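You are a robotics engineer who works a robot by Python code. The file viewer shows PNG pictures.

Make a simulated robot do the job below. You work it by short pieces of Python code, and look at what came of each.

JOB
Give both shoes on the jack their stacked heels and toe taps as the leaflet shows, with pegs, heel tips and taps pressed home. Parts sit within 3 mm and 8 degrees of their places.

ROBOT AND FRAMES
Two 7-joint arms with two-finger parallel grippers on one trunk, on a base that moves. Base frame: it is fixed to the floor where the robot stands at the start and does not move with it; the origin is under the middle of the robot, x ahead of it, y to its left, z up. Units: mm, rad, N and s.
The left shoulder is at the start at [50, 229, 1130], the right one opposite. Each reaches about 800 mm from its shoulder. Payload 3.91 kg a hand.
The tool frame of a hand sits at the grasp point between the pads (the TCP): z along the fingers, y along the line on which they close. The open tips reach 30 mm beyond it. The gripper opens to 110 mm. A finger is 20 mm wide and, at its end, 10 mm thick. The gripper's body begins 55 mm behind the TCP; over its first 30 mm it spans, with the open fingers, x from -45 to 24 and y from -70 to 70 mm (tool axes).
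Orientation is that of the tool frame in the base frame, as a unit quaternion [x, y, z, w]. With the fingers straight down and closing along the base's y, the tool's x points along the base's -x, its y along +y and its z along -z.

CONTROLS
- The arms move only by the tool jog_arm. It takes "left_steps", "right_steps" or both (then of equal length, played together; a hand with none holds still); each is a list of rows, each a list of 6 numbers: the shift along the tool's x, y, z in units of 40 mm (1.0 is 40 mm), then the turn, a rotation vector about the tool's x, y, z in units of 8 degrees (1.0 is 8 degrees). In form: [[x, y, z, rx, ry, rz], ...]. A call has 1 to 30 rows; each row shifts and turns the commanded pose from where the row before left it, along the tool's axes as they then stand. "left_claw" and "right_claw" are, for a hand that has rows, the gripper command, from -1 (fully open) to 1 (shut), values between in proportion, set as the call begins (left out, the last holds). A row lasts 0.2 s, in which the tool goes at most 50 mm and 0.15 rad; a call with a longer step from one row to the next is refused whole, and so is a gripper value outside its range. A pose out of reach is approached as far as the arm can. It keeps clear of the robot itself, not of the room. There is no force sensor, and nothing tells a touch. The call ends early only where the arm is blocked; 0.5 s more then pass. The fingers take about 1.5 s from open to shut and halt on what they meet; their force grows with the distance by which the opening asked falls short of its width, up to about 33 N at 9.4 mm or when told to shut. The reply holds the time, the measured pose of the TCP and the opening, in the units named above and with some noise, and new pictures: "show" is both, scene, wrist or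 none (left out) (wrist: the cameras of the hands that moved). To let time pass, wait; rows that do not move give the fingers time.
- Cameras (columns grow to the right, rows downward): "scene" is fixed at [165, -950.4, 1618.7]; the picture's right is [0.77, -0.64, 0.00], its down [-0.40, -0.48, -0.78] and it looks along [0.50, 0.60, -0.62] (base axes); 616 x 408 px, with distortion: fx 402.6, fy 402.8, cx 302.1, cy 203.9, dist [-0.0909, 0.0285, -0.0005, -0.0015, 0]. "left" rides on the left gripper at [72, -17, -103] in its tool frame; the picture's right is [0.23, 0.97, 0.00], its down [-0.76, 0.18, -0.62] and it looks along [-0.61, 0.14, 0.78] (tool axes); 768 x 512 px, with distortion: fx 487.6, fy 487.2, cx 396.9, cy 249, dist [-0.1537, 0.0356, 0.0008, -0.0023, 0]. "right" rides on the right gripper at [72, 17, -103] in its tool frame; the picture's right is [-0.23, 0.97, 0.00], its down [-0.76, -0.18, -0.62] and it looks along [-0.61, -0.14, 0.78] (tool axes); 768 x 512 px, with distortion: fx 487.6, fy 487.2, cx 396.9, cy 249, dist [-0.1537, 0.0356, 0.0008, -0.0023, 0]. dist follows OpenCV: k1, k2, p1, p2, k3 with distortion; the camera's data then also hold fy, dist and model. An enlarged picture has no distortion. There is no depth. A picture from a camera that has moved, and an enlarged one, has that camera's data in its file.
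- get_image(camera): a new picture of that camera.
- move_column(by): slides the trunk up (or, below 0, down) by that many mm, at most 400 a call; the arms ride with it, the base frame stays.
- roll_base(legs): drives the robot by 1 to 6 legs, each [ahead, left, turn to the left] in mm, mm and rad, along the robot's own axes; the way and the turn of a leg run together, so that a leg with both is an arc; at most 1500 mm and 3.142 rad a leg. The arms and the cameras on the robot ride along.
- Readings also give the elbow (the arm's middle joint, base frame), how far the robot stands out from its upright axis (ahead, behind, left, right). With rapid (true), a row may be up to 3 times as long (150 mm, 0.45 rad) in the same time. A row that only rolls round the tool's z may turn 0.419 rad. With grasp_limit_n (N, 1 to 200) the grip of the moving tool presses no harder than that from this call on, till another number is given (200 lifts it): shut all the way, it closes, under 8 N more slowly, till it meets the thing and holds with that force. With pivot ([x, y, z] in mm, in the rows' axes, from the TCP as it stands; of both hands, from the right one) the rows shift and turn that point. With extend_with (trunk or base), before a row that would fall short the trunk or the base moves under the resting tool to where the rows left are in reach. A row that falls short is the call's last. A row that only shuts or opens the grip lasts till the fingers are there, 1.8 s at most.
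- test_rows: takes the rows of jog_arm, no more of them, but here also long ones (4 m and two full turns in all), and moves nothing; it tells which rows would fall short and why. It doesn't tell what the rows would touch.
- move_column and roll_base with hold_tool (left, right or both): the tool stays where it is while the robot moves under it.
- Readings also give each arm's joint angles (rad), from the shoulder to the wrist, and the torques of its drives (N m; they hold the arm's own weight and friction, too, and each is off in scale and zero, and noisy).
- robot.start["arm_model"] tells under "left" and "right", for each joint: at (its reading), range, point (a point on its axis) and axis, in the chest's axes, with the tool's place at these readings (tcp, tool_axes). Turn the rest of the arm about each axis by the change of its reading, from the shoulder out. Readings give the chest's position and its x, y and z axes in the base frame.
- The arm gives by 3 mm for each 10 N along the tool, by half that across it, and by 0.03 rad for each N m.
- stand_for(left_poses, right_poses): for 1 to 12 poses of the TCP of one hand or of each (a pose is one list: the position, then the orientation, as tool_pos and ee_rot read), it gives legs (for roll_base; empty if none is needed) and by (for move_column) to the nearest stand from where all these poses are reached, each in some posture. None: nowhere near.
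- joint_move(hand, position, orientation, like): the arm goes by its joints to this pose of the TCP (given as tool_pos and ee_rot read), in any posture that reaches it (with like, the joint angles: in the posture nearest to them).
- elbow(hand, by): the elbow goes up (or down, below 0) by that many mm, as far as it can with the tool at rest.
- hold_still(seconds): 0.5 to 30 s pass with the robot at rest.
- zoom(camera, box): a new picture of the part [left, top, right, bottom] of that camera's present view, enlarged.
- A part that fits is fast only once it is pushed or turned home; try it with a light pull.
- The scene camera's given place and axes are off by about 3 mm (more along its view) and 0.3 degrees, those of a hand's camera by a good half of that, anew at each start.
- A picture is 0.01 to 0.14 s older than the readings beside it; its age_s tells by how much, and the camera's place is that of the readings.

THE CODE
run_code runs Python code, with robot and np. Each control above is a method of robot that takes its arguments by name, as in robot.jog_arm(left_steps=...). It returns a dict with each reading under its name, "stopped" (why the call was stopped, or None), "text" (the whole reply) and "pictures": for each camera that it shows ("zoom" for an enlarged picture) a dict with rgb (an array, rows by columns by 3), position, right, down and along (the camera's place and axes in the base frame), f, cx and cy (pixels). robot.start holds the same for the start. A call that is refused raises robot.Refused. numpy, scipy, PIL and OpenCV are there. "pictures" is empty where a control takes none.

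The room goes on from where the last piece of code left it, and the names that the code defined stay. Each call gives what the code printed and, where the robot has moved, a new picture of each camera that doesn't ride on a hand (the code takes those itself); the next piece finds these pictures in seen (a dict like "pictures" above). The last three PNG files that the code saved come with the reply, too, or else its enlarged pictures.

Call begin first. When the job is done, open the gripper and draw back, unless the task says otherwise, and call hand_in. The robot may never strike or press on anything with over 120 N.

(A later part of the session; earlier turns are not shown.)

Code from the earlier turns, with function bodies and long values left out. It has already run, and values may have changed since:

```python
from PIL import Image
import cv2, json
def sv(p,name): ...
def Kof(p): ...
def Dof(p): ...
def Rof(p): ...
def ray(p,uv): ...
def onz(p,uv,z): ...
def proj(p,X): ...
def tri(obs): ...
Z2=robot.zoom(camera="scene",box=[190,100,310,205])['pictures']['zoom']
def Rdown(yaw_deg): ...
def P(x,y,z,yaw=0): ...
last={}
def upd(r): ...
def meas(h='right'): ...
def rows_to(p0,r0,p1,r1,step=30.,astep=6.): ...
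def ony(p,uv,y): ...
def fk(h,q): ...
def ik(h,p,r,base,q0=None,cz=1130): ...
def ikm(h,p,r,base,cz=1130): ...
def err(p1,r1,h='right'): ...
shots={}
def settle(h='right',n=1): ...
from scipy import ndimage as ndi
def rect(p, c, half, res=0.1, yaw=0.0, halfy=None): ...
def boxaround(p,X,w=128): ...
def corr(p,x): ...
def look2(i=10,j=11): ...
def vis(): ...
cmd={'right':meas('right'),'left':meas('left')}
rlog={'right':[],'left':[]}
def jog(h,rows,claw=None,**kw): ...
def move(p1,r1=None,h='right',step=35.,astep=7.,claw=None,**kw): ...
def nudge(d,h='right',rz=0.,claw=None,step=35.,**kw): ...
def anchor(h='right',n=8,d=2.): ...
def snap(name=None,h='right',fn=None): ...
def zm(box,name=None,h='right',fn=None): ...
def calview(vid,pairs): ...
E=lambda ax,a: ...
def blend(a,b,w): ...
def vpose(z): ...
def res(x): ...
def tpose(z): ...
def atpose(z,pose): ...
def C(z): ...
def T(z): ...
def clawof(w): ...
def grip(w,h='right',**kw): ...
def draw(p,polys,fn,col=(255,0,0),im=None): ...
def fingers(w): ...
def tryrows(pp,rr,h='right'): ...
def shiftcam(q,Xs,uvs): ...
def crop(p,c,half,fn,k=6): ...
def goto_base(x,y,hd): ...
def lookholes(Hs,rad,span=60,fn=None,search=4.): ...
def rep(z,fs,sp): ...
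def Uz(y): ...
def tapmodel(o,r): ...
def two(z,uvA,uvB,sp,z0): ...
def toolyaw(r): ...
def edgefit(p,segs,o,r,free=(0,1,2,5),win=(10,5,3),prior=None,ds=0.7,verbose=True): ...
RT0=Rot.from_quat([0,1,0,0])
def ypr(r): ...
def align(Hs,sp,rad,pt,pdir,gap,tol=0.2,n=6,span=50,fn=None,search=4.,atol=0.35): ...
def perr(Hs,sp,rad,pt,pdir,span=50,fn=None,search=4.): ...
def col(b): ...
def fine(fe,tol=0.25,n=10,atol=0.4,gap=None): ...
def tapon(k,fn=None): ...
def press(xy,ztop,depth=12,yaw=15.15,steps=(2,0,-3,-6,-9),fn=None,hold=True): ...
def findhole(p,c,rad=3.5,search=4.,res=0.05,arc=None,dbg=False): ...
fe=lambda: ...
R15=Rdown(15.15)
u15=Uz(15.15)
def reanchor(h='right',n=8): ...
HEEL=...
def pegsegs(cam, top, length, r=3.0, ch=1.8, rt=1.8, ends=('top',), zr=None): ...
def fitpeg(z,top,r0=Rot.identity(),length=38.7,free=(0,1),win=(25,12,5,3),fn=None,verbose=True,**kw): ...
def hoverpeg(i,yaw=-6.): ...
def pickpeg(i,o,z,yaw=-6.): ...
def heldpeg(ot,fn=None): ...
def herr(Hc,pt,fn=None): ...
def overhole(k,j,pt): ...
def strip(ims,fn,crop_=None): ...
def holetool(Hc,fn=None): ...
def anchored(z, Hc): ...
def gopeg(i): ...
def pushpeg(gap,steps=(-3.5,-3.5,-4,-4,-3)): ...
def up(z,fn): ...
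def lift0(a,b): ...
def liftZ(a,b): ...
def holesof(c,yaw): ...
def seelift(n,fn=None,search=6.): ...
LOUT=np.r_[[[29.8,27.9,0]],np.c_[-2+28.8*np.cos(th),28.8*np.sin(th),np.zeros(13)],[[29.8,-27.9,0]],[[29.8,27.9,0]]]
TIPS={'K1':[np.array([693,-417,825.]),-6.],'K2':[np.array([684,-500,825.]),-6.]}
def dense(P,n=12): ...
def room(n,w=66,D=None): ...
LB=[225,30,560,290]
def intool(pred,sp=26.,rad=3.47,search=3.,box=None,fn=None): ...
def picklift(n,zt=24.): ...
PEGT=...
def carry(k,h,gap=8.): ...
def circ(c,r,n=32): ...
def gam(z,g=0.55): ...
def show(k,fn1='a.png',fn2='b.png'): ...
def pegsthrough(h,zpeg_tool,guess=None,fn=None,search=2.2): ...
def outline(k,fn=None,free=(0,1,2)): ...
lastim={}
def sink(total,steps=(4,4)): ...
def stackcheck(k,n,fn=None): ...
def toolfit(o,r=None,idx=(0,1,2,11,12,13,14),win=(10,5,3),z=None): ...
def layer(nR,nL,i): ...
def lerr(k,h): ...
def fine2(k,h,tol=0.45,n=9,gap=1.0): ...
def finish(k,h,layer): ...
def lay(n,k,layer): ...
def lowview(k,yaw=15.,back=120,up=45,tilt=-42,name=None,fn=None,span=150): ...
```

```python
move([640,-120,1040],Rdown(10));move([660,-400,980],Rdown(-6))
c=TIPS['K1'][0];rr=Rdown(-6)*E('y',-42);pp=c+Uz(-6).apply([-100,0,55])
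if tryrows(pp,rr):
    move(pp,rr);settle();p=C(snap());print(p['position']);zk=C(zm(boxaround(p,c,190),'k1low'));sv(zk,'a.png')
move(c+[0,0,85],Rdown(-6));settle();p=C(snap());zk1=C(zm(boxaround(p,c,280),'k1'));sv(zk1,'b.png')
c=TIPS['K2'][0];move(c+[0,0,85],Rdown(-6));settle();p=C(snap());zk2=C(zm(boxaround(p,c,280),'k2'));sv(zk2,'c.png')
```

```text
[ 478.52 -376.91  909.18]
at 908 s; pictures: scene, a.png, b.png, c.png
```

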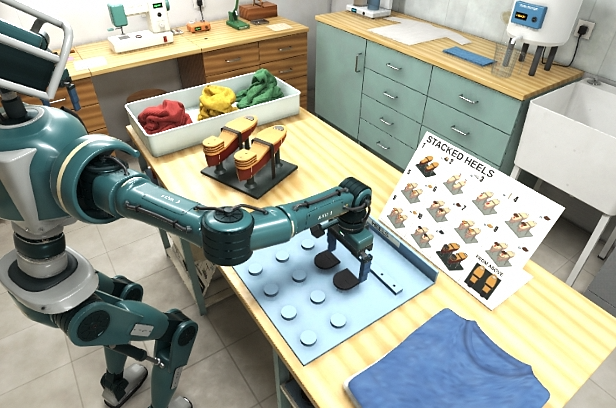

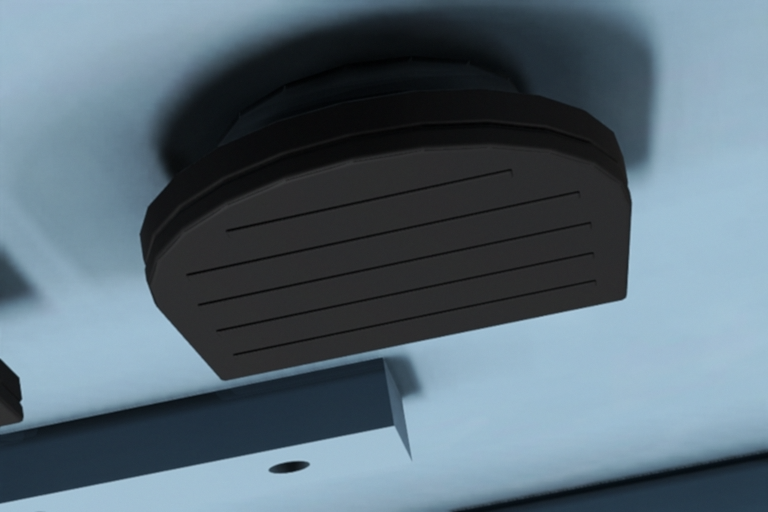

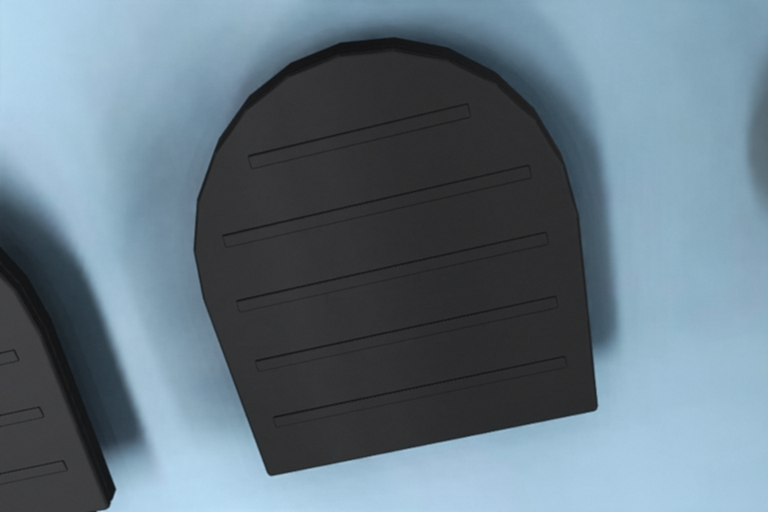

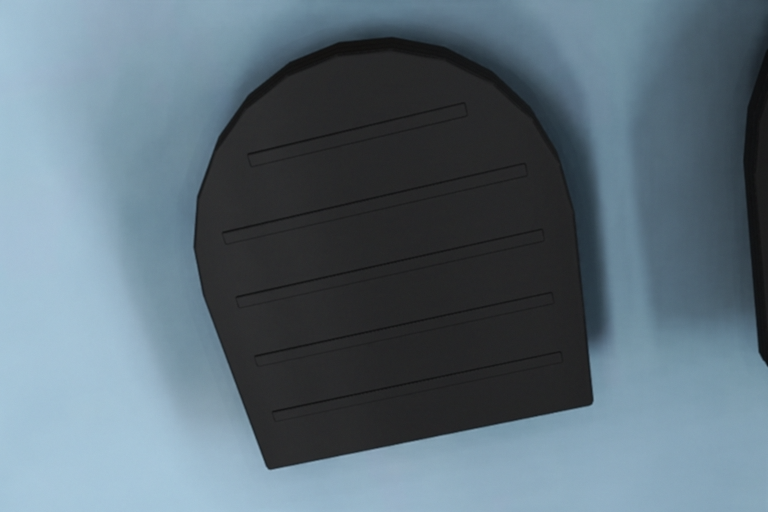

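```python
def silsegs(z,o,r,tk,inset=0.25,idx=range(15)):
    cam=r.inv().apply(z['position']-o);sg=[]
    for i in idx:
        A,B=LOUT[i],LOUT[i+1];t=B-A;n=np.array([t[1],-t[0],0]);n/=np.linalg.norm(n)
        if n@A<0: n=-n
        d=(cam-(A+B)/2);facing=(n@d)/d[2]
        if facing>0: sg.append((A-[0,0,tk-inset],B-[0,0,tk-inset]))
        else: sg.append((A-[0,0,inset],B-[0,0,inset]))
    return sg
for tk in (6.4,7,7.6):
    o,r=TIPS['K1'][0]+[0,0,1.5],Uz(-6.1)
    o1,r1=edgefit(zk1,silsegs(zk1,o,r,tk),o,r,win=(25,12,5,3))
    o2,r2=edgefit(zk,silsegs(zk,o1,r1,tk,idx=[0,1,5,6,7,8,9,10,11,12,13,14]),o1,r1,win=(15,8,4,3));print(tk,o1,o2,r1.as_euler('xyz',degrees=True)[2],r2.as_euler('xyz',degrees=True)[2])
    if tk==7:
        draw(gam(zk),[o2+r2.apply(np.array(s_)) for s_ in silsegs(zk,o2,r2,tk)],'a.png',(0,255,0));draw(gam(zk1),[o1+r1.apply(np.array(s_)) for s_ in silsegs(zk1,o1,r1,tk)],'b.png',(0,255,0))
```

```text
fit n 289 / 289 mad px 0.25 in 1.0
fit n 197 / 259 mad px 0.2 in 0.91
6.4 [ 692.85 -416.15  826.87] [ 693.47 -416.28  825.21] -6.061237074448124 -5.9213020324268095
fit n 289 / 289 mad px 0.25 in 1.0
fit n 248 / 259 mad px 0.26 in 0.88
7 [ 692.96 -416.2   826.71] [ 693.33 -416.23  825.24] -6.023538161126738 -6.017275483539716
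fit n 289 / 289 mad px 0.26 in 0.99
fit n 232 / 259 mad px 0.29 in 0.81
7.6 [ 693.07 -416.25  826.53] [ 693.93 -416.28  825.1 ] -5.982742663218296 -6.1579658783399
at 908 s; pictures: a.png, b.png
```

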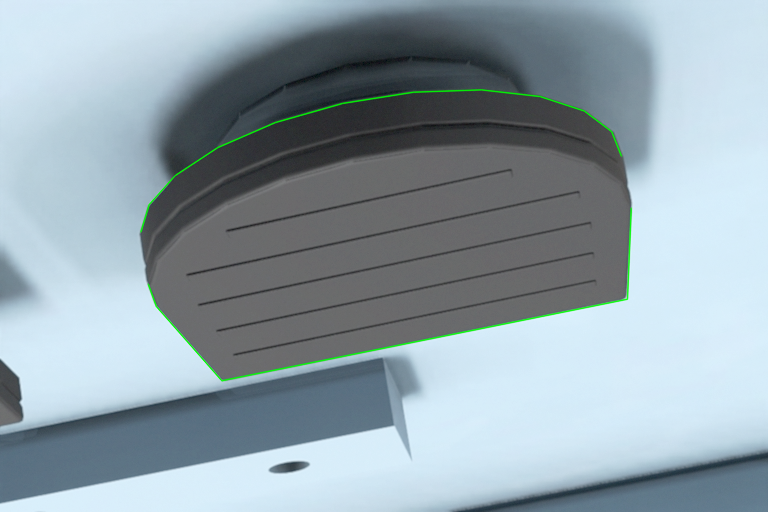

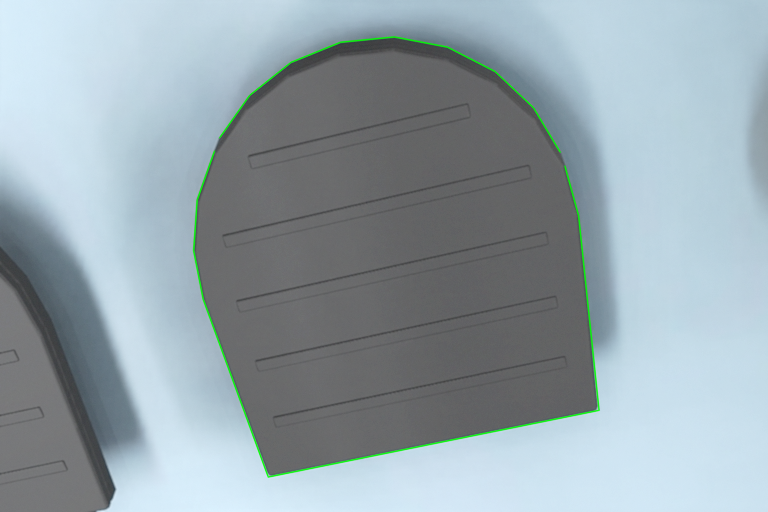

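```python
TK=7.0
o,r=edgefit(zk2,silsegs(zk2,TIPS['K2'][0]+[0,0,1.5],Uz(-6.1),TK),TIPS['K2'][0]+[0,0,1.5],Uz(-6.1),win=(25,12,5,3));print(o,r.as_euler('xyz',degrees=True))
TIPS['K2']=[o,r.as_euler('xyz',degrees=True)[2]];TIPS['K1']=[np.array([693,-416.2,826.5]),-6.03]
move([680,-400,1020],Rdown(0));move([680,-170,1030],Rdown(10),claw=clawof(90))
STK={};tl=[]
for k in 'RL':
    c=PEGT[k].mean(0);c[2]=945.2
    move(c+[0,0,85],R15);move(c+[0,0,50],R15);settle();z=C(zm([260,30,520,250]))
    Hs=c+u15.apply([[-13,0,0],[13,0,0]])
    sg=[(LOUT[i],LOUT[i+1]) for i in [0,1,4,5,6,7,8,9,10,11,12,13,14]]
    o,r=edgefit(z,sg,c,u15,free=(0,1),win=(8,5));o,r=edgefit(z,sg,o,r,win=(4,3));print(k,o,r.as_euler('xyz',degrees=True)[2])
    draw(z,[o+r.apply(LOUT)],'a.png' if k=='R' else 'b.png',(0,255,0));STK[k]=(o,r)
    z2=C(zm([335,85,445,190]));shots['stk'+k]=z2;yw=r.as_euler('xyz',degrees=True)[2]
    row=[]
    for Hc in o+r.apply([[-13,0,0],[13,0,0]]):
        f=findhole(z2,Hc+[0,0,3.],1.75,1.2);print('  top flat',None if f is None else (r.inv().apply(f[0]-o),f[1:]))
        im=rect(z2,Hc+[0,0,3.],6,0.04,yw)[0].copy();im=np.clip((im.astype(float)-im.mean())*2+140,0,255).astype(np.uint8);cv2.drawMarker(im,(150,150),(255,0,0),cv2.MARKER_CROSS,20,1);row.append(im)
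    tl+=row;nudge([0,0,40])
strip(tl,'c.png')
```

```text
fit n 289 / 289 mad px 0.25 in 1.0
[ 683.52 -499.61  825.85] [ 0.    0.   -6.02]
fit n 267 / 269 mad px 0.62 in 0.77
fit n 269 / 269 mad px 0.4 in 0.84
R [720.12   1.63 945.21] 14.372764358693509
  top flat (array([-12.97,  -0.2 ,   3.  ]), (np.float64(1.9047380530816937), np.float64(0.04285153032768499), np.int64(69)))
  top flat (array([13.01, -0.38,  3.  ]), (np.float64(1.7990739267141516), np.float64(0.018832345196834945), np.int64(90)))
fit n 268 / 269 mad px 1.35 in 0.44
fit n 267 / 269 mad px 0.42 in 0.99
L [686.26 142.03 944.45] 13.364042321802662
  top flat (array([-12.65,  -0.2 ,   3.  ]), (np.float64(1.8987853999209037), np.float64(0.04254778031570297), np.int64(78)))
  top flat (array([13.41, -0.11,  3.  ]), (np.float64(1.7617938129609987), np.float64(0.02200331855060931), np.int64(79)))
at 919 s; pictures: scene, a.png, b.png, c.png
```

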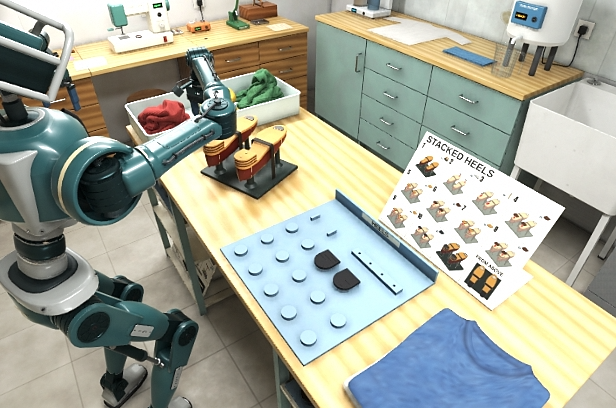

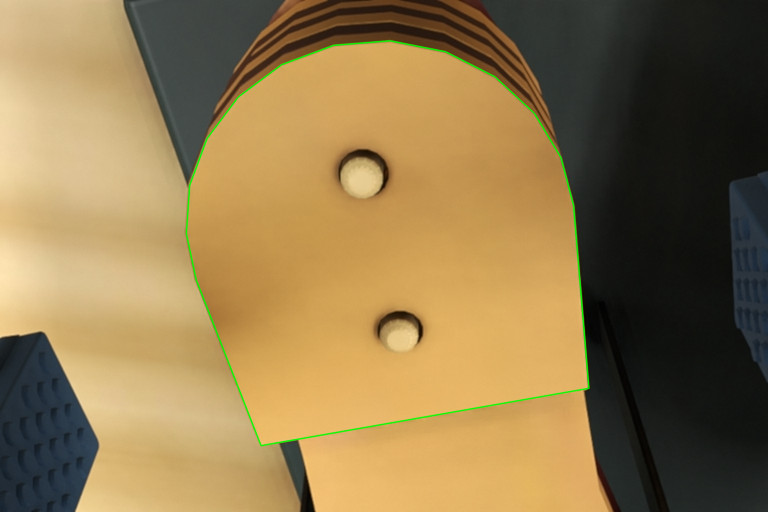

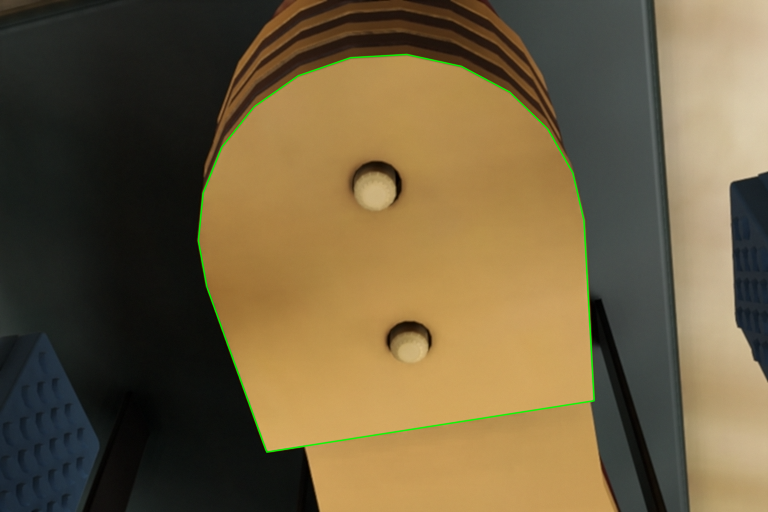

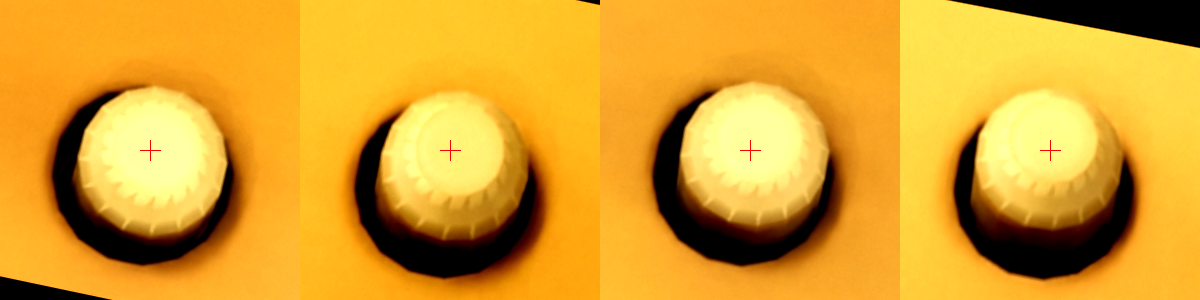

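```python
PREL={'R':np.array([[-12.97,-0.2,0],[13.0,-0.38,0]]),'L':np.array([[-12.65,-0.2,0],[13.41,-0.11,0]])}
def picktip(n,zt=24.0):
    c,yaw=TIPS[n];p,r=cmd['right']
    if p[1]>-200: move([p[0],p[1],1040],r);move([660,-200,1020],Rdown(5),claw=clawof(66))
    move(c+[0,0,zt+80],Rdown(yaw),claw=clawof(66));move(c+[0,0,zt+25],Rdown(yaw));settle()
    z=C(zm([240,20,540,260]));o,r=edgefit(z,silsegs(z,c,Uz(yaw),TK),c,Uz(yaw),win=(20,10,5,3));a=r.as_euler('xyz',degrees=True)[2]-toolyaw(z['pose'][1])
    d=o+[0,0,zt]-z['pose'][0];print(' corr',d,round(a,2))
    nudge([d[0],d[1],d[2]+12],rz=a);nudge([0,0,-12],step=6);settle()
    for i in range(3):
        z=T(zm(LB));o0=np.array([0,0,zt]);o,r=edgefit(z,silsegs(z,o0,RT0,TK),o0,RT0,win=(12,6,3));e=o-o0;print(' before',o,ypr(r))
        if (abs(e[1])<0.8 and abs(e[2])<0.5 and abs(e[0])<2) or i==2: break
        nudge(cmd['right'][1].apply(e*0.9));settle()
    grip(61);w=grip(0,grasp_limit_n=200);nudge([0,0,25],step=6);settle()
    return heldtip(o*[1,0,1],r,'a.png')
def heldtip(o,r,fn=None,free=(0,1,2,5)):
    z=T(zm(LB));sg=silsegs(z,o,r,TK,idx=[2,3,4,5,6,7,8,9,10,14])+[(LOUT[13]*0.35+LOUT[14]*0.65-[0,0,.25],LOUT[14]-[0,0,.25]),(LOUT[1]*0.35+LOUT[0]*0.65-[0,0,.25],LOUT[0]-[0,0,.25])]
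    o,r=edgefit(z,sg,o,r,win=(6,4,3),free=free);print(' held',o,ypr(r),last['right_grip_width'])
    if fn: draw(gam(z),[o+r.apply(np.array(s_)) for s_ in sg],fn,(0,255,0))
    return o,r
ot,rt=picktip('K1')
move([690,-480,960],Rdown(-6))
Zn=zm([190,100,310,205],h='scene')
strip([Z2['rgb'],Zn['rgb']],'b.png')
Image.fromarray(((np.asarray(Z2['rgb']).astype(float)+np.asarray(Zn['rgb']))/2).astype(np.uint8)).save('c.png')
```

```text
fit n 289 / 289 mad px 0.25 in 1.0
 corr [ -2.65  -0.91 -27.43] -0.38
fit n 277 / 289 mad px 0.25 in 0.97
 before [ 0.53  1.13 22.69] [0.  0.  0.1]
fit n 282 / 289 mad px 0.25 in 0.95
 before [-0.29 -0.64 24.2 ] [0.   0.   0.09]
fit n 199 / 199 mad px 0.25 in 1.0
 held [-0.4  -0.05 24.21] [ 0.    0.   -0.07] 57.0
at 933 s; pictures: scene, a.png, b.png, c.png
```

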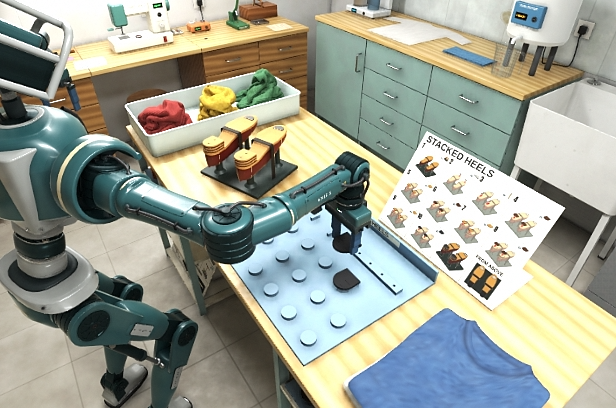

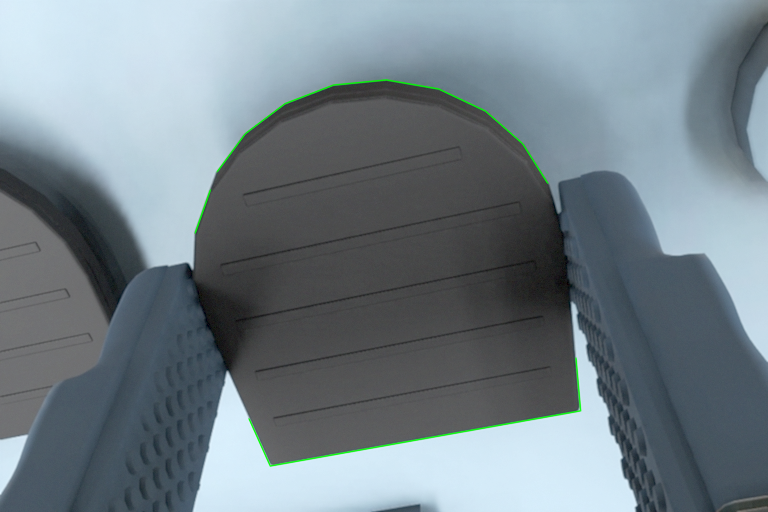

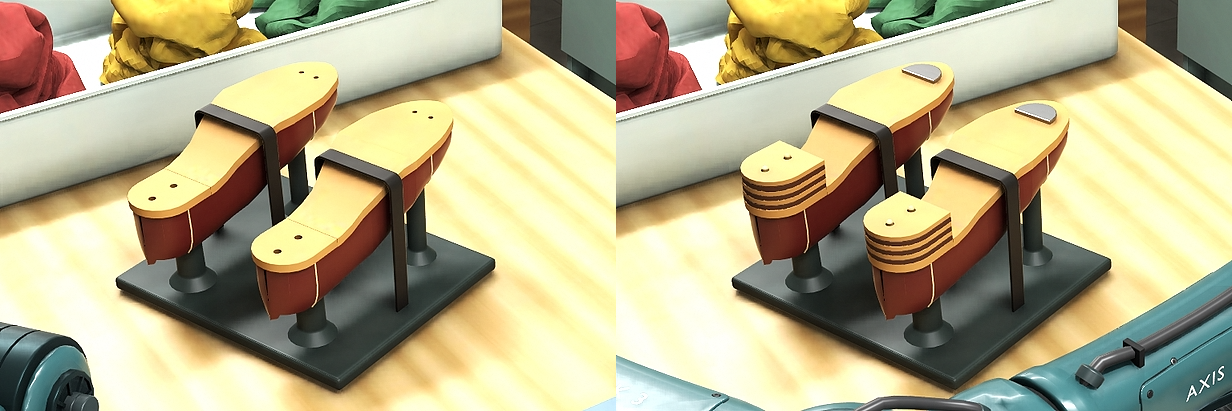

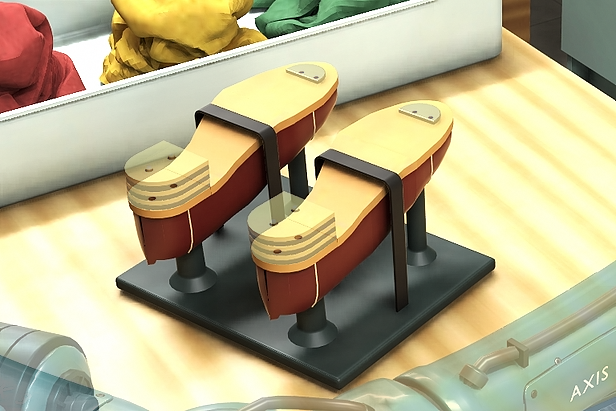

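```python
def terr(k,ot,rt,fn=None):
    z=C(zm([260,0,520,173]));o,r=STK[k]
    sg=[(LOUT[i],LOUT[i+1]) for i in range(3,11)]
    # the brightest-to-darker edge nearest to the held tip is the top lift's: start from a scan over small shifts
    f=ndi.gaussian_filter(np.asarray(z['rgb']).astype(float).sum(-1),1.);Pn=dense(LOUT[3:12],6);Nn=Pn-[-2,0,0];Nn/=np.linalg.norm(Nn,axis=1)[:,None];best=(-1e9,None)
    for dx in np.arange(-3.5,3.6,0.25):
        for dy in np.arange(-3.5,3.6,0.25):
            oo=o+r.apply([dx,dy,0]);a=proj(z,oo+r.apply(Pn-Nn*0.35));b=proj(z,oo+r.apply(Pn+Nn*0.35));c_=proj(z,oo+r.apply(Pn-Nn*1.3))
            g=lambda u:ndi.map_coordinates(f,[u[:,1],u[:,0]],order=1,mode='nearest')
            s_=(np.minimum(g(a),g(c_))-g(b)).mean()
            if s_>best[0]: best=(s_,oo)
    o1,r1=edgefit(z,sg,best[1],r,free=(0,1),win=(4,),verbose=False);o1,r1=edgefit(z,sg,o1,r1,free=(0,1,2),win=(4,3),verbose=False)
    if fn: draw(z,[o1+r1.apply(LOUT[2:13])],fn,(0,255,0))
    tp,tr=z['pose'];P_=o1+r1.apply(PREL[k]);w=tp+tr.apply(ot+rt.apply([0.1,0,-TK]));wd=(tr*rt).apply([1,0,0]);d=P_[1]-P_[0]
    lastim['o']=o1
    return P_.mean(0)-w,np.degrees(np.arctan2(d[1],d[0])-np.arctan2(wd[1],wd[0]))
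def overstack(k,ot,rt):
    p,r=cmd['right'];move([p[0],p[1],1020],r);move([680,-170,1040],Rdown(10))
    o,r=STK[k];P_=o+r.apply(PREL[k]);d=P_[1]-P_[0];rr=Rdown(np.degrees(np.arctan2(d[1],d[0]))-ypr(rt)[2]);t=P_.mean(0)-rr.apply(ot)+[0,0,TK]
    move(t+[0,0,50],rr);move(t+[0,0,18],rr,step=12);settle()
overstack('R',ot,rt)
res_=fine(lambda:terr('R',ot,rt,'a.png'),tol=0.3,gap=18.,atol=0.5);print(lastim['o'],STK['R'][0])
heldtip(ot,rt,'b.png')
```

```text
e [ -1.61  -1.33 -19.46] -0.44
  e [ -0.07   0.56 -17.76] 0.14
  e [ -0.01   0.51 -18.07] 0.13
  e [  0.75   0.11 -18.87] 0.1
  e [  0.8   -0.68 -18.05] 0.21
  e [ -0.45   0.35 -17.77] 0.1
  e [  0.28  -0.3  -17.26] 0.15
  e [ -0.97   0.88 -18.16] 0.08
  e [  0.57  -0.3  -19.1 ] 0.09
  e [  0.52  -0.23 -17.16] 0.1
[720.34   1.19 943.29] [720.12   1.63 945.21]
fit n 198 / 199 mad px 0.25 in 0.94
 held [-0.42 -0.08 24.21] [ 0.    0.   -0.11] 57.0
at 952 s; pictures: scene, a.png, b.png
```

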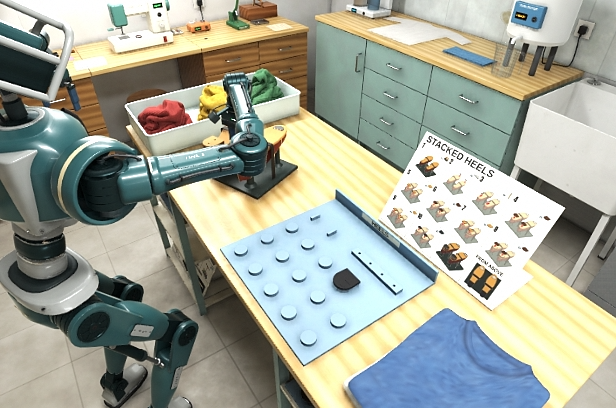

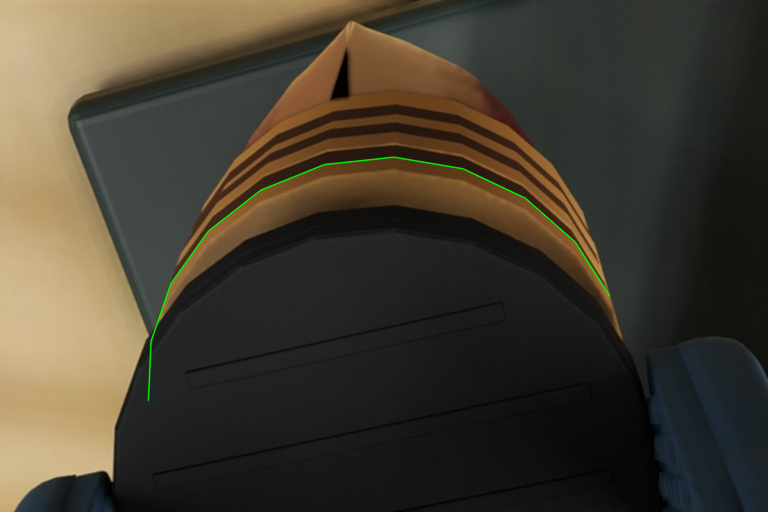

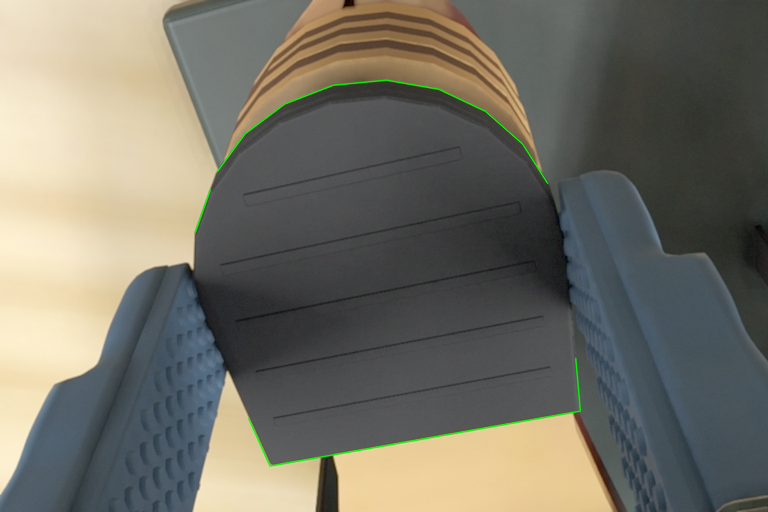

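```python
def terr(k,ot,rt,fn=None):
    z=C(zm([260,0,520,173]));o,r=STK[k]
    sg=silsegs(z,o,r,4.4,inset=0.15,idx=range(3,11))
    f=ndi.gaussian_filter(np.asarray(z['rgb']).astype(float).sum(-1),1.);Pn=np.vstack([np.linspace(a,b,6) for a,b in sg[1:]]);Nn=(Pn-[-2,0,0])*[1,1,0];Nn/=np.linalg.norm(Nn,axis=1)[:,None];best=(-1e9,None)
    g=lambda X:ndi.map_coordinates(f,proj(z,X).T[::-1],order=1,mode='nearest')
    for dx in np.arange(-3.5,3.6,0.25):
        for dy in np.arange(-3.5,3.6,0.25):
            oo=o+r.apply([dx,dy,0])
            s_=(np.minimum(np.minimum(g(oo+r.apply(Pn-Nn*0.35)),g(oo+r.apply(Pn-Nn*1.6))),g(oo+r.apply(Pn-Nn*2.4)))-g(oo+r.apply(Pn+Nn*0.35))).mean()
            if s_>best[0]: best=(s_,oo)
    o1,r1=edgefit(z,sg,best[1],r,free=(0,1),win=(4,),verbose=False);o1,r1=edgefit(z,sg,o1,r1,free=(0,1,2),win=(4,3),verbose=False,prior=(9,9,0.15))
    if fn: draw(z,[o1+r1.apply(np.array(s_)) for s_ in sg]+[o1+r1.apply(LOUT[4:12])],fn,(0,255,0))
    tp,tr=z['pose'];P_=o1+r1.apply(PREL[k]);w=tp+tr.apply(ot+rt.apply([0.1,0,-TK]));wd=(tr*rt).apply([1,0,0]);d=P_[1]-P_[0]
    lastim['o']=o1
    return P_.mean(0)-w,np.degrees(np.arctan2(d[1],d[0])-np.arctan2(wd[1],wd[0]))
res_=fine(lambda:terr('R',ot,rt,'a.png'),tol=0.35,gap=16.,atol=0.5);print(lastim['o'],STK['R'][0])
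```

```text
e [  0.58  -0.24 -13.17] 0.1
  e [ -0.01  -0.09 -15.22] 0.14
[719.65   0.99 947.25] [720.12   1.63 945.21]
at 953 s; pictures: scene, a.png
```

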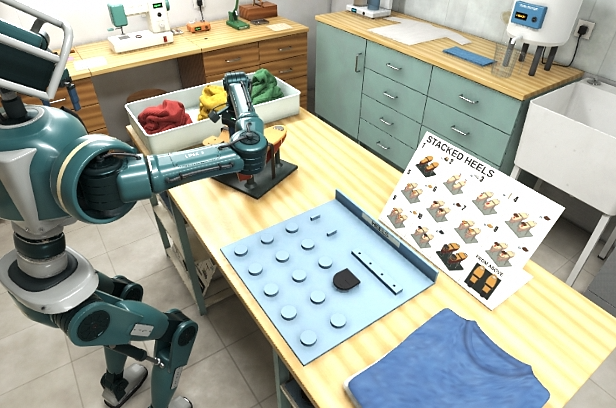

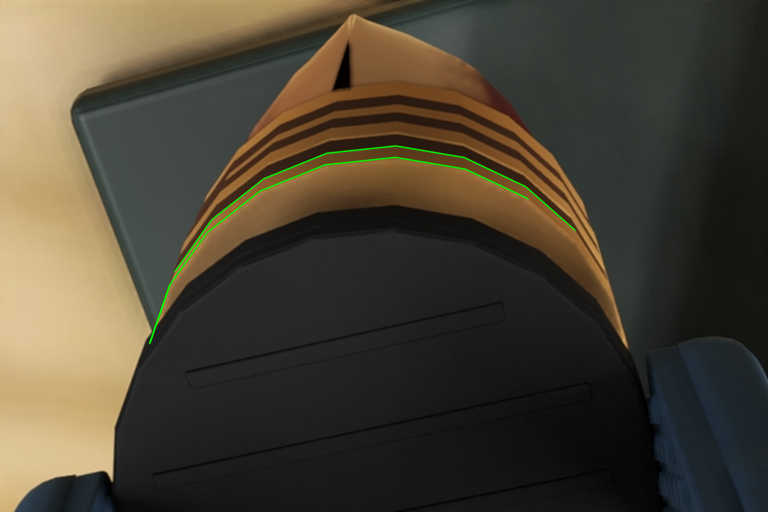

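```python
def lowertip(steps):
    ims=[];t0=np.mean([settle()['right_joint torques'][0] for i in range(2)]);tot=0
    for b in steps:
        col(-b);tot+=b;z=zm([260,0,520,173]);ims.append(gam(z,0.7)['rgb']);print(round(tot,1),'dev',rlog['right'][-1][:3],'under z',round(last['right_tool_pos'][2]-ot[2]-TK,1),'dT',round(last['right_joint torques'][0]-t0,1))
    return ims
ims=lowertip([10,3,2.5,2.5,2.5]);Image.fromarray(np.vstack([np.asarray(i)[90:330] for i in ims]).astype(np.uint8)).save('a.png');heldtip(ot,rt,free=(0,1,2,4,5))
```

```text
10 dev [-0.32 -0.28 -1.96] under z 951.4 dT -0.8
13 dev [ 0.48  1.02 -1.86] under z 948.5 dT -0.4
15.5 dev [ 0.88  0.72 -1.86] under z 946.0 dT 0.2
18.0 dev [0.38 0.62 0.54] under z 945.9 dT -2.5
20.5 dev [0.28 0.62 3.04] under z 945.9 dT -4.5
fit n 199 / 199 mad px 0.25 in 0.95
 held [-0.37 -0.07 24.02] [ 0.    0.32 -0.19] 57.0
at 958 s; pictures: scene, a.png
```

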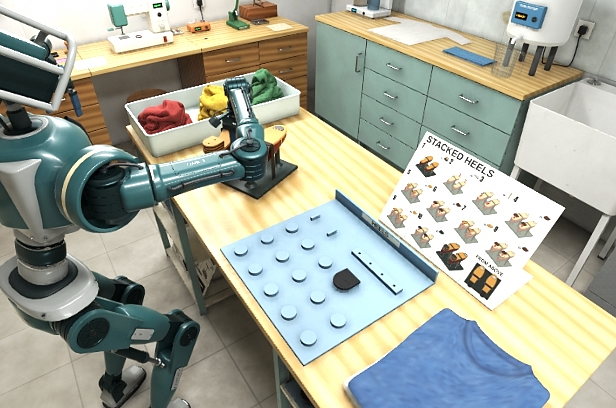

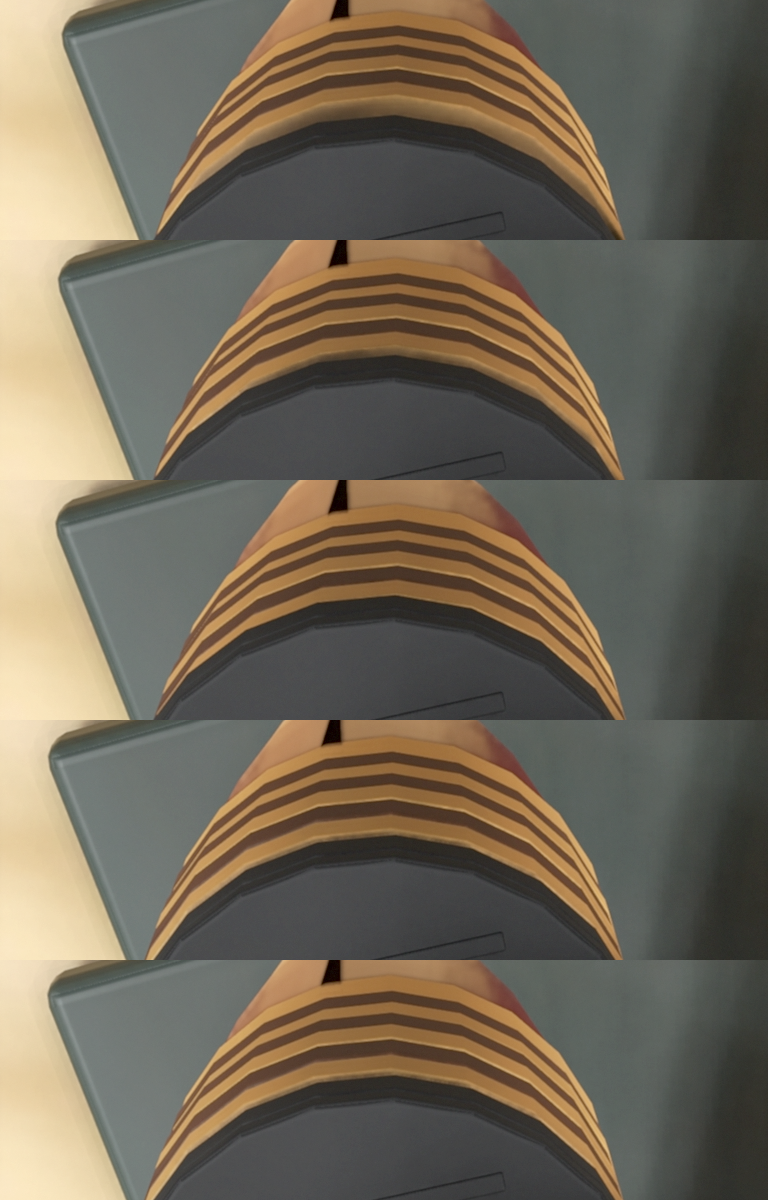

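```python
col(4.5);grip(70);col(16);nudge([0,0,25]);grip(110)
def lowview(k,yaw=15.,back=110,up=40,tilt=-42,name=None,fn=None,span=170,dz=24):
    c=HEEL[k].mean(0)+[0,0,dz];rr=Rdown(yaw)*E('y',tilt);pp=c+Uz(yaw).apply([-back,0,up])
    if not tryrows(pp,rr): return None
    move(pp,rr);settle();p=C(snap());z=C(zm(boxaround(p,c,span),name))
    if fn: Image.fromarray(gam(z,0.7)['rgb']).rotate(180).save(fn)
    return z
nudge([-40,-10,20]);z=lowview('R',up=15,tilt=-48,fn='a.png',span=190)
```

```text
at 966 s; pictures: scene, a.png
```

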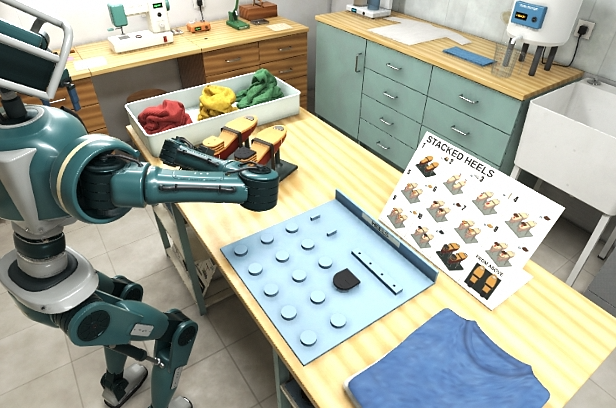

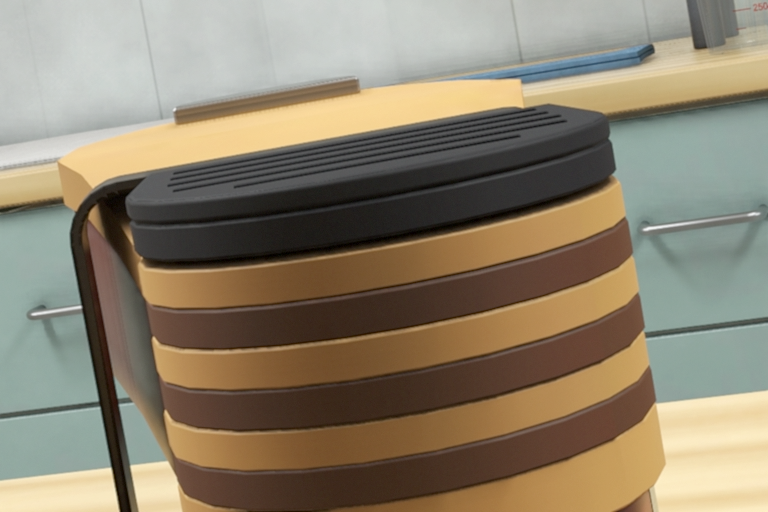

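```python
c=STK['R'][0]
move(c+u15.apply([-70,0,90]),Rdown(15)*E('y',-20),claw=1.);move(c+[0,0,75],Rdown(14.2));grip(0)
press(c[:2],953.0,depth=15,yaw=14.2,steps=(2,0,-3,-6,-9,-12),fn='b.png')
nudge([0,0,15]);grip(110);nudge([-40,-10,20]);z=lowview('R',up=15,tilt=-48,fn='a.png',span=190)
```

```text
2 z 953.7 dev [ 0.48  0.67 -1.3  -0.09 -0.24  0.28] [14.67, 1.18, 5.68, 0.56]
   0 z 951.7 dev [-0.82  1.37 -1.3  -0.07 -0.36  0.16] [13.19, 0.82, 4.93, 0.29]
   -3 z 951.6 dev [-0.82  1.27  1.6   0.06 -0.45  0.16] [10.6, 0.54, 3.74, 0.4]
   -6 z 951.6 dev [-0.82  1.37  4.6  -0.18 -0.37  0.16] [9.07, 0.43, 2.91, 0.41]
   -9 z 951.5 dev [-0.92  1.27  7.5  -0.04 -0.58  0.16] [5.4, 0.75, 0.74, 0.61]
   -12 z 951.5 dev [-1.02  1.27 10.5  -0.03 -0.7   0.16] [3.2, -0.51, -0.4, -0.24]
   -15 z 951.4 dev [-1.02  1.17 13.4   0.21 -0.78  0.16] [0.36, 0.3, -1.98, 0.18]
at 982 s; pictures: scene, b.png, a.png
```

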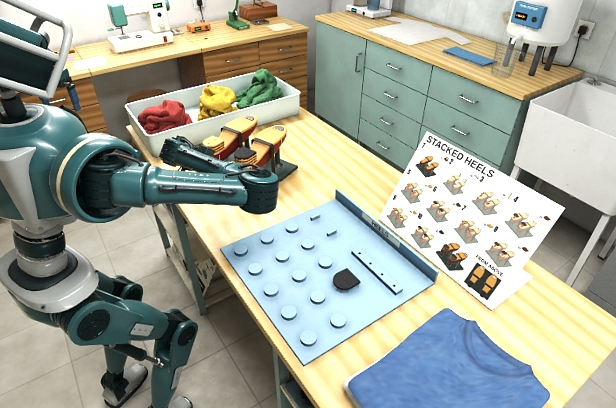

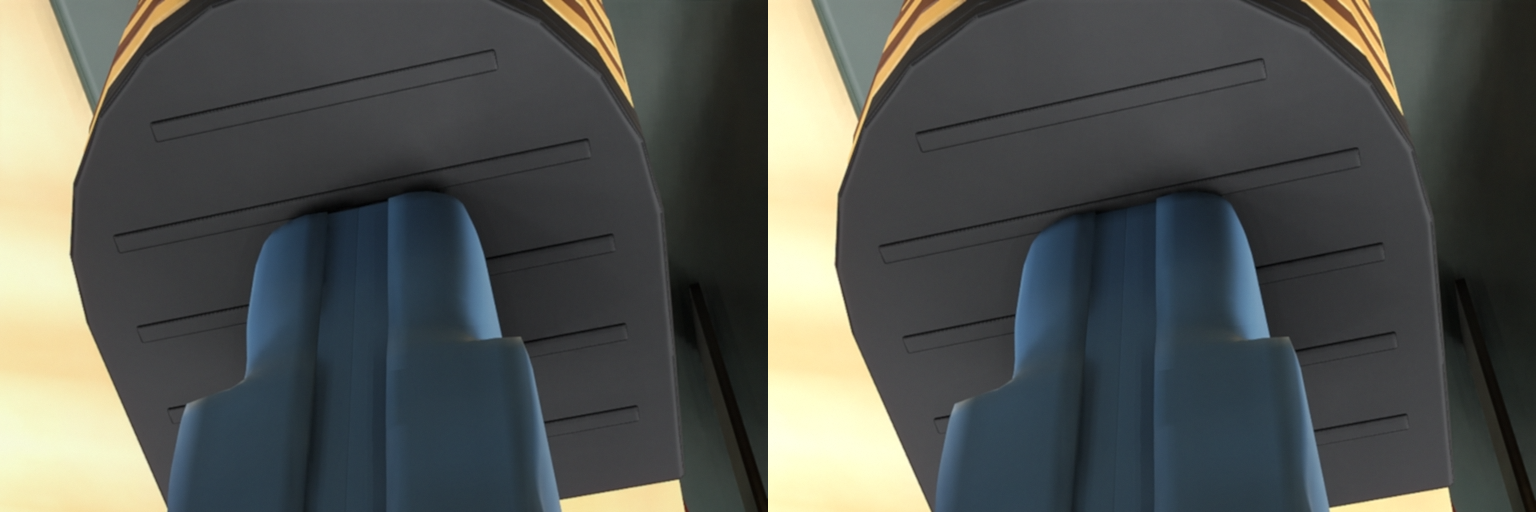

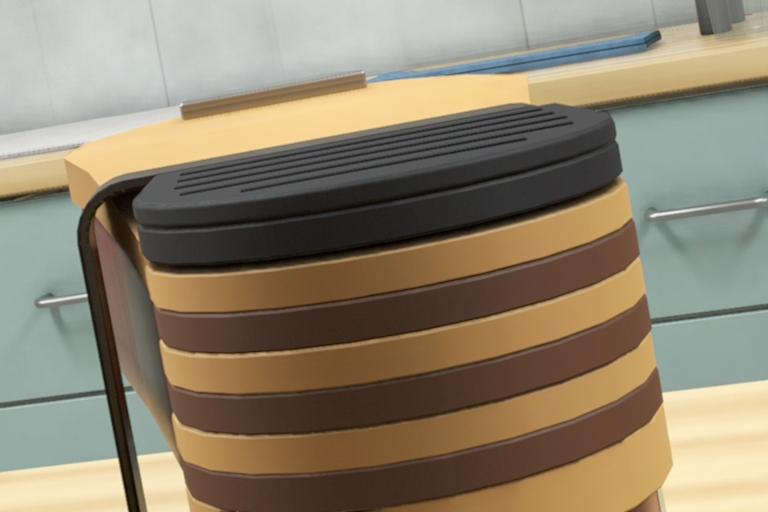

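```python
p=C(snap());c=STK['R'][0];zz=zm(boxaround(p,c+u15.apply([-28,0,0]),80));Image.fromarray(gam(zz,0.6)['rgb']).rotate(180).save('a.png');print('mm/px',np.linalg.norm(c+u15.apply([-28,0,0])-p['position'])/zz['f'])
def pulltip(k,yaw,fn):
    c=STK[k][0].copy();c[2]=952.6
    move(c+u15.apply([-70,0,90]),Rdown(15)*E('y',-20),claw=clawof(66));move(c+[0,0,70],Rdown(yaw));move(c+[0,0,37],Rdown(yaw),step=12);settle()
    for zt in (37,25.0):
        z=T(zm(LB));o0=np.array([0,0,zt]);sg=[(LOUT[i]-[0,0,.25],LOUT[i+1]-[0,0,.25]) for i in (0,1,2,12,13,14)]
        if zt==37:
            o,r=edgefit(z,sg,o0,RT0,free=(0,1),win=(16,8,4));print(o);e=o-[0,0,25.]
            nudge(cmd['right'][1].apply([e[0],e[1],0]));nudge([0,0,-12],step=5);settle()
        else:
            o,r=edgefit(z,sg,o0,RT0,free=(0,1),win=(10,5));o,r=edgefit(z,sg,o,r,win=(4,3));print(o,ypr(r))
    grip(61);print(grip(0,grasp_limit_n=7));settle(n=3);i0=gam(zm(LB),0.7)['rgb'];t0=last['right_joint torques'][0];print(rlog['right'][-1][:3],last['right_grip_width'],last['right_tool_pos'])
    col(3.5);settle();i1=gam(zm(LB),0.7)['rgb'];print(rlog['right'][-1][:3],last['right_grip_width'],last['right_tool_pos'],last['right_joint torques'][0]-t0)
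    strip([i0,i1],fn);col(-3.5);grip(66,grasp_limit_n=200);nudge([0,0,35],step=12)
pulltip('R',14.2,'b.png')
```

```text
mm/px 0.04416694330906648
fit n 186 / 199 mad px 1.12 in 0.51
[-2.3  -0.03 37.  ]
fit n 170 / 199 mad px 0.75 in 0.68
fit n 192 / 199 mad px 0.27 in 0.89
[ 1.77 -0.76 23.66] [ 0.    0.   -0.84]
57.4
[ 0.24  0.03 -1.4 ] 57.4 [722.6, 2.2, 976.2]
[-0.56 -0.47 -5.4 ] 57.6 [721.8, 1.7, 975.7] 3.6999999999999993
at 994 s; pictures: scene, a.png, b.png
```

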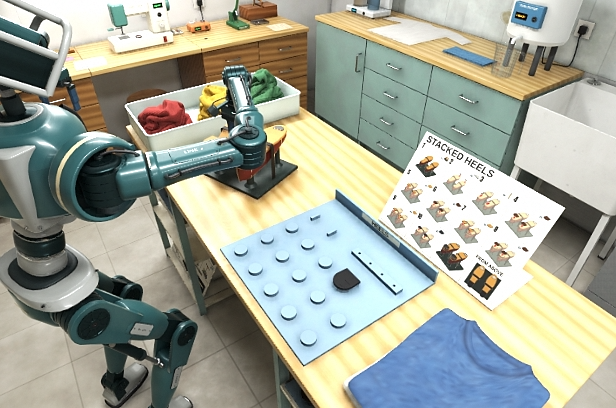

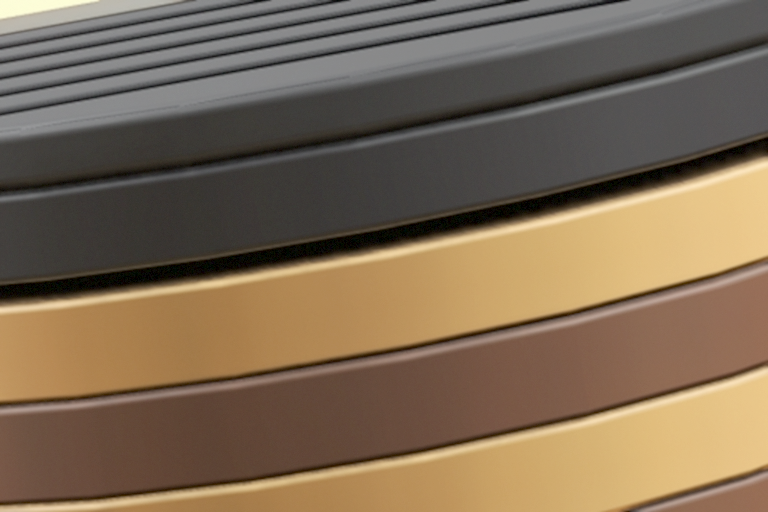

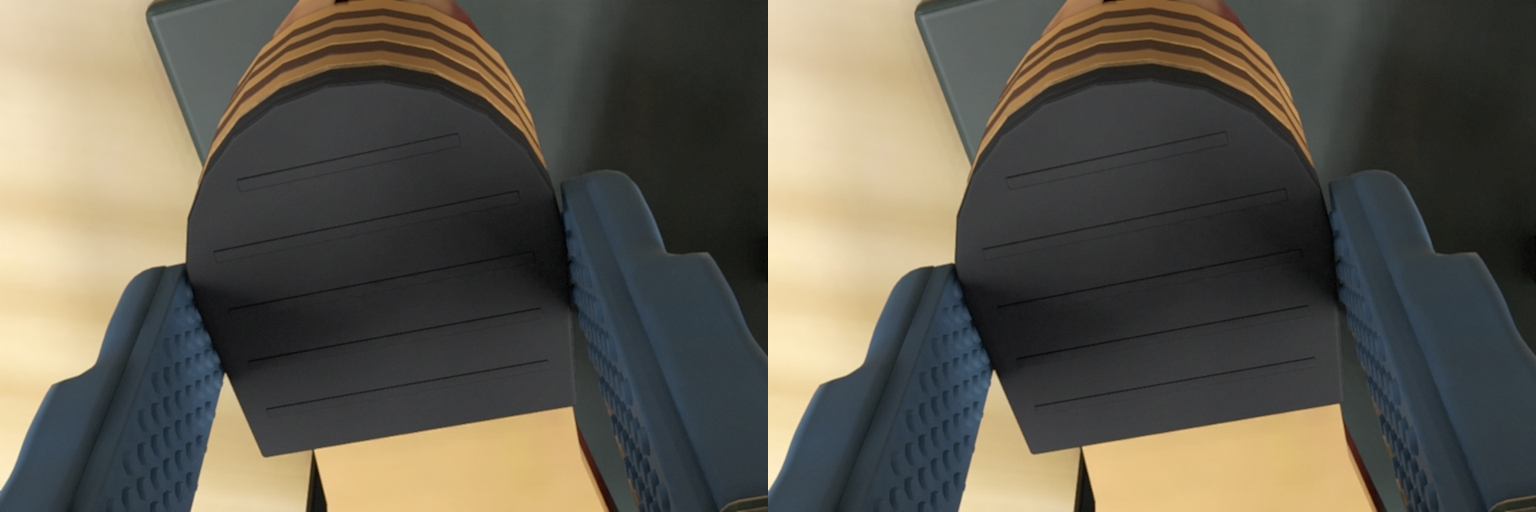

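```python
print(last['chest position'])
ot,rt=picktip('K2')
overstack('L',ot,rt)
res_=fine(lambda:terr('L',ot,rt,'b.png'),tol=0.35,gap=16.,atol=0.5);print(lastim['o'],STK['L'][0])
```

```text
[160.4, 5.9, 1158.3]
fit n 289 / 289 mad px 0.25 in 1.0
 corr [ -1.34  -1.2  -24.16] -0.46
fit n 281 / 289 mad px 0.26 in 0.99
 before [ 0.14  0.56 23.78] [0.   0.   0.02]
fit n 199 / 199 mad px 0.24 in 0.97
 held [ 0.06 -0.04 23.88] [0.   0.   0.14] 57.0
  e [  1.02  -2.18 -13.81] -0.62
  e [ -0.75   0.49 -15.67] 0.03
  e [ -0.73   0.36 -15.64] 0.02
  e [ -0.11   1.2  -16.01] -0.15
  e [  0.26  -0.38 -16.6 ] -0.13
  e [  0.12  -0.27 -16.37] -0.13
[685.59 141.32 947.61] [686.26 142.03 944.45]
at 1021 s; pictures: scene, a.png, b.png
```

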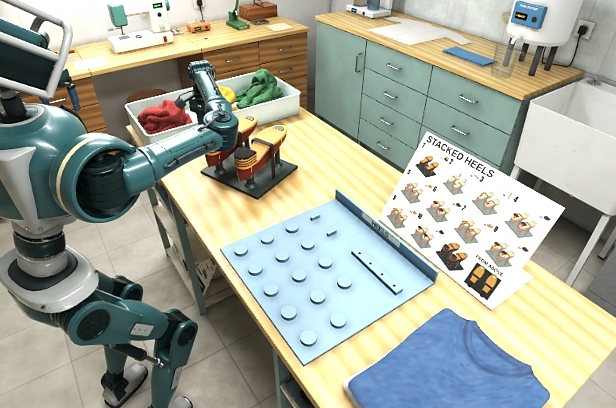

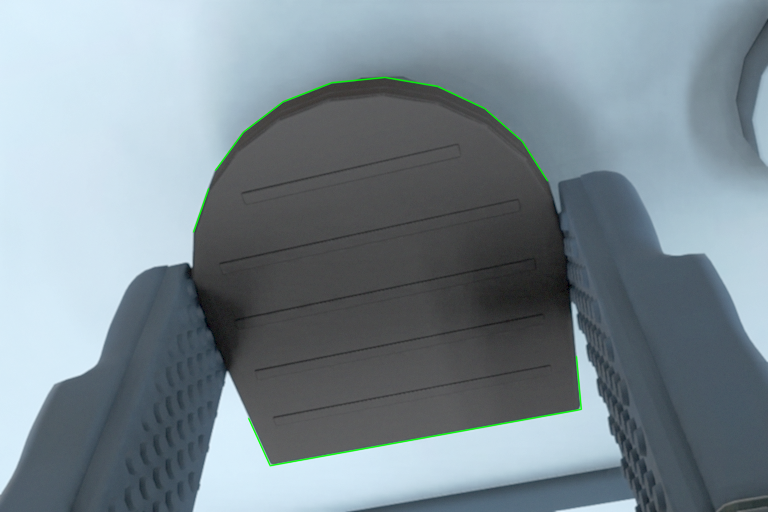

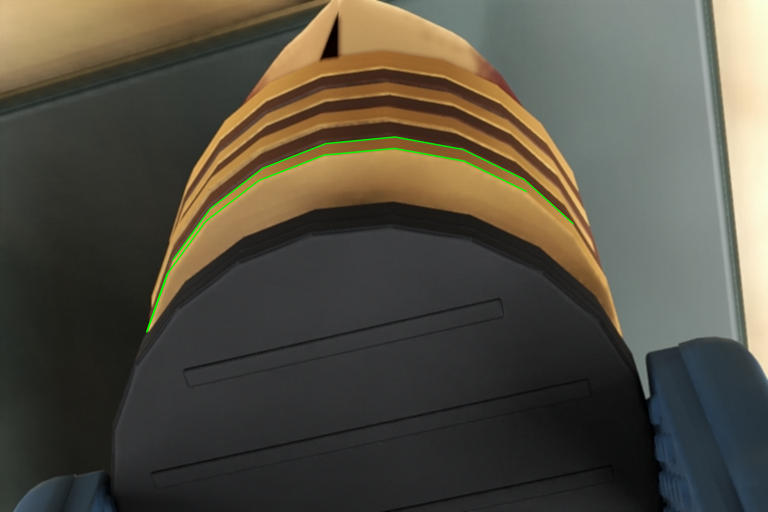

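```python
ims=lowertip([11,3,2.5,2,2.5,2.5]);Image.fromarray(np.vstack([np.asarray(i)[100:300] for i in ims]).astype(np.uint8)).save('a.png');heldtip(ot,rt,free=(0,1,2,4,5))
```

```text
11 dev [-2.79  0.19 -0.22] under z 953.4 dT -0.6
14 dev [-1.49 -0.61 -0.92] under z 949.7 dT -0.5
16.5 dev [-1.09  0.09 -2.12] under z 946.0 dT -0.2
18.5 dev [-2.99 -0.01 -0.12] under z 946.0 dT -0.5
21.0 dev [-2.99 -0.01  2.48] under z 946.1 dT -2.5
23.5 dev [-2.99 -0.01  4.98] under z 946.1 dT -4.9
fit n 199 / 199 mad px 0.25 in 0.98
 held [-0.09 -0.02 24.05] [ 0.   -0.23  0.19] 57.0
at 1025 s; pictures: scene, a.png
```

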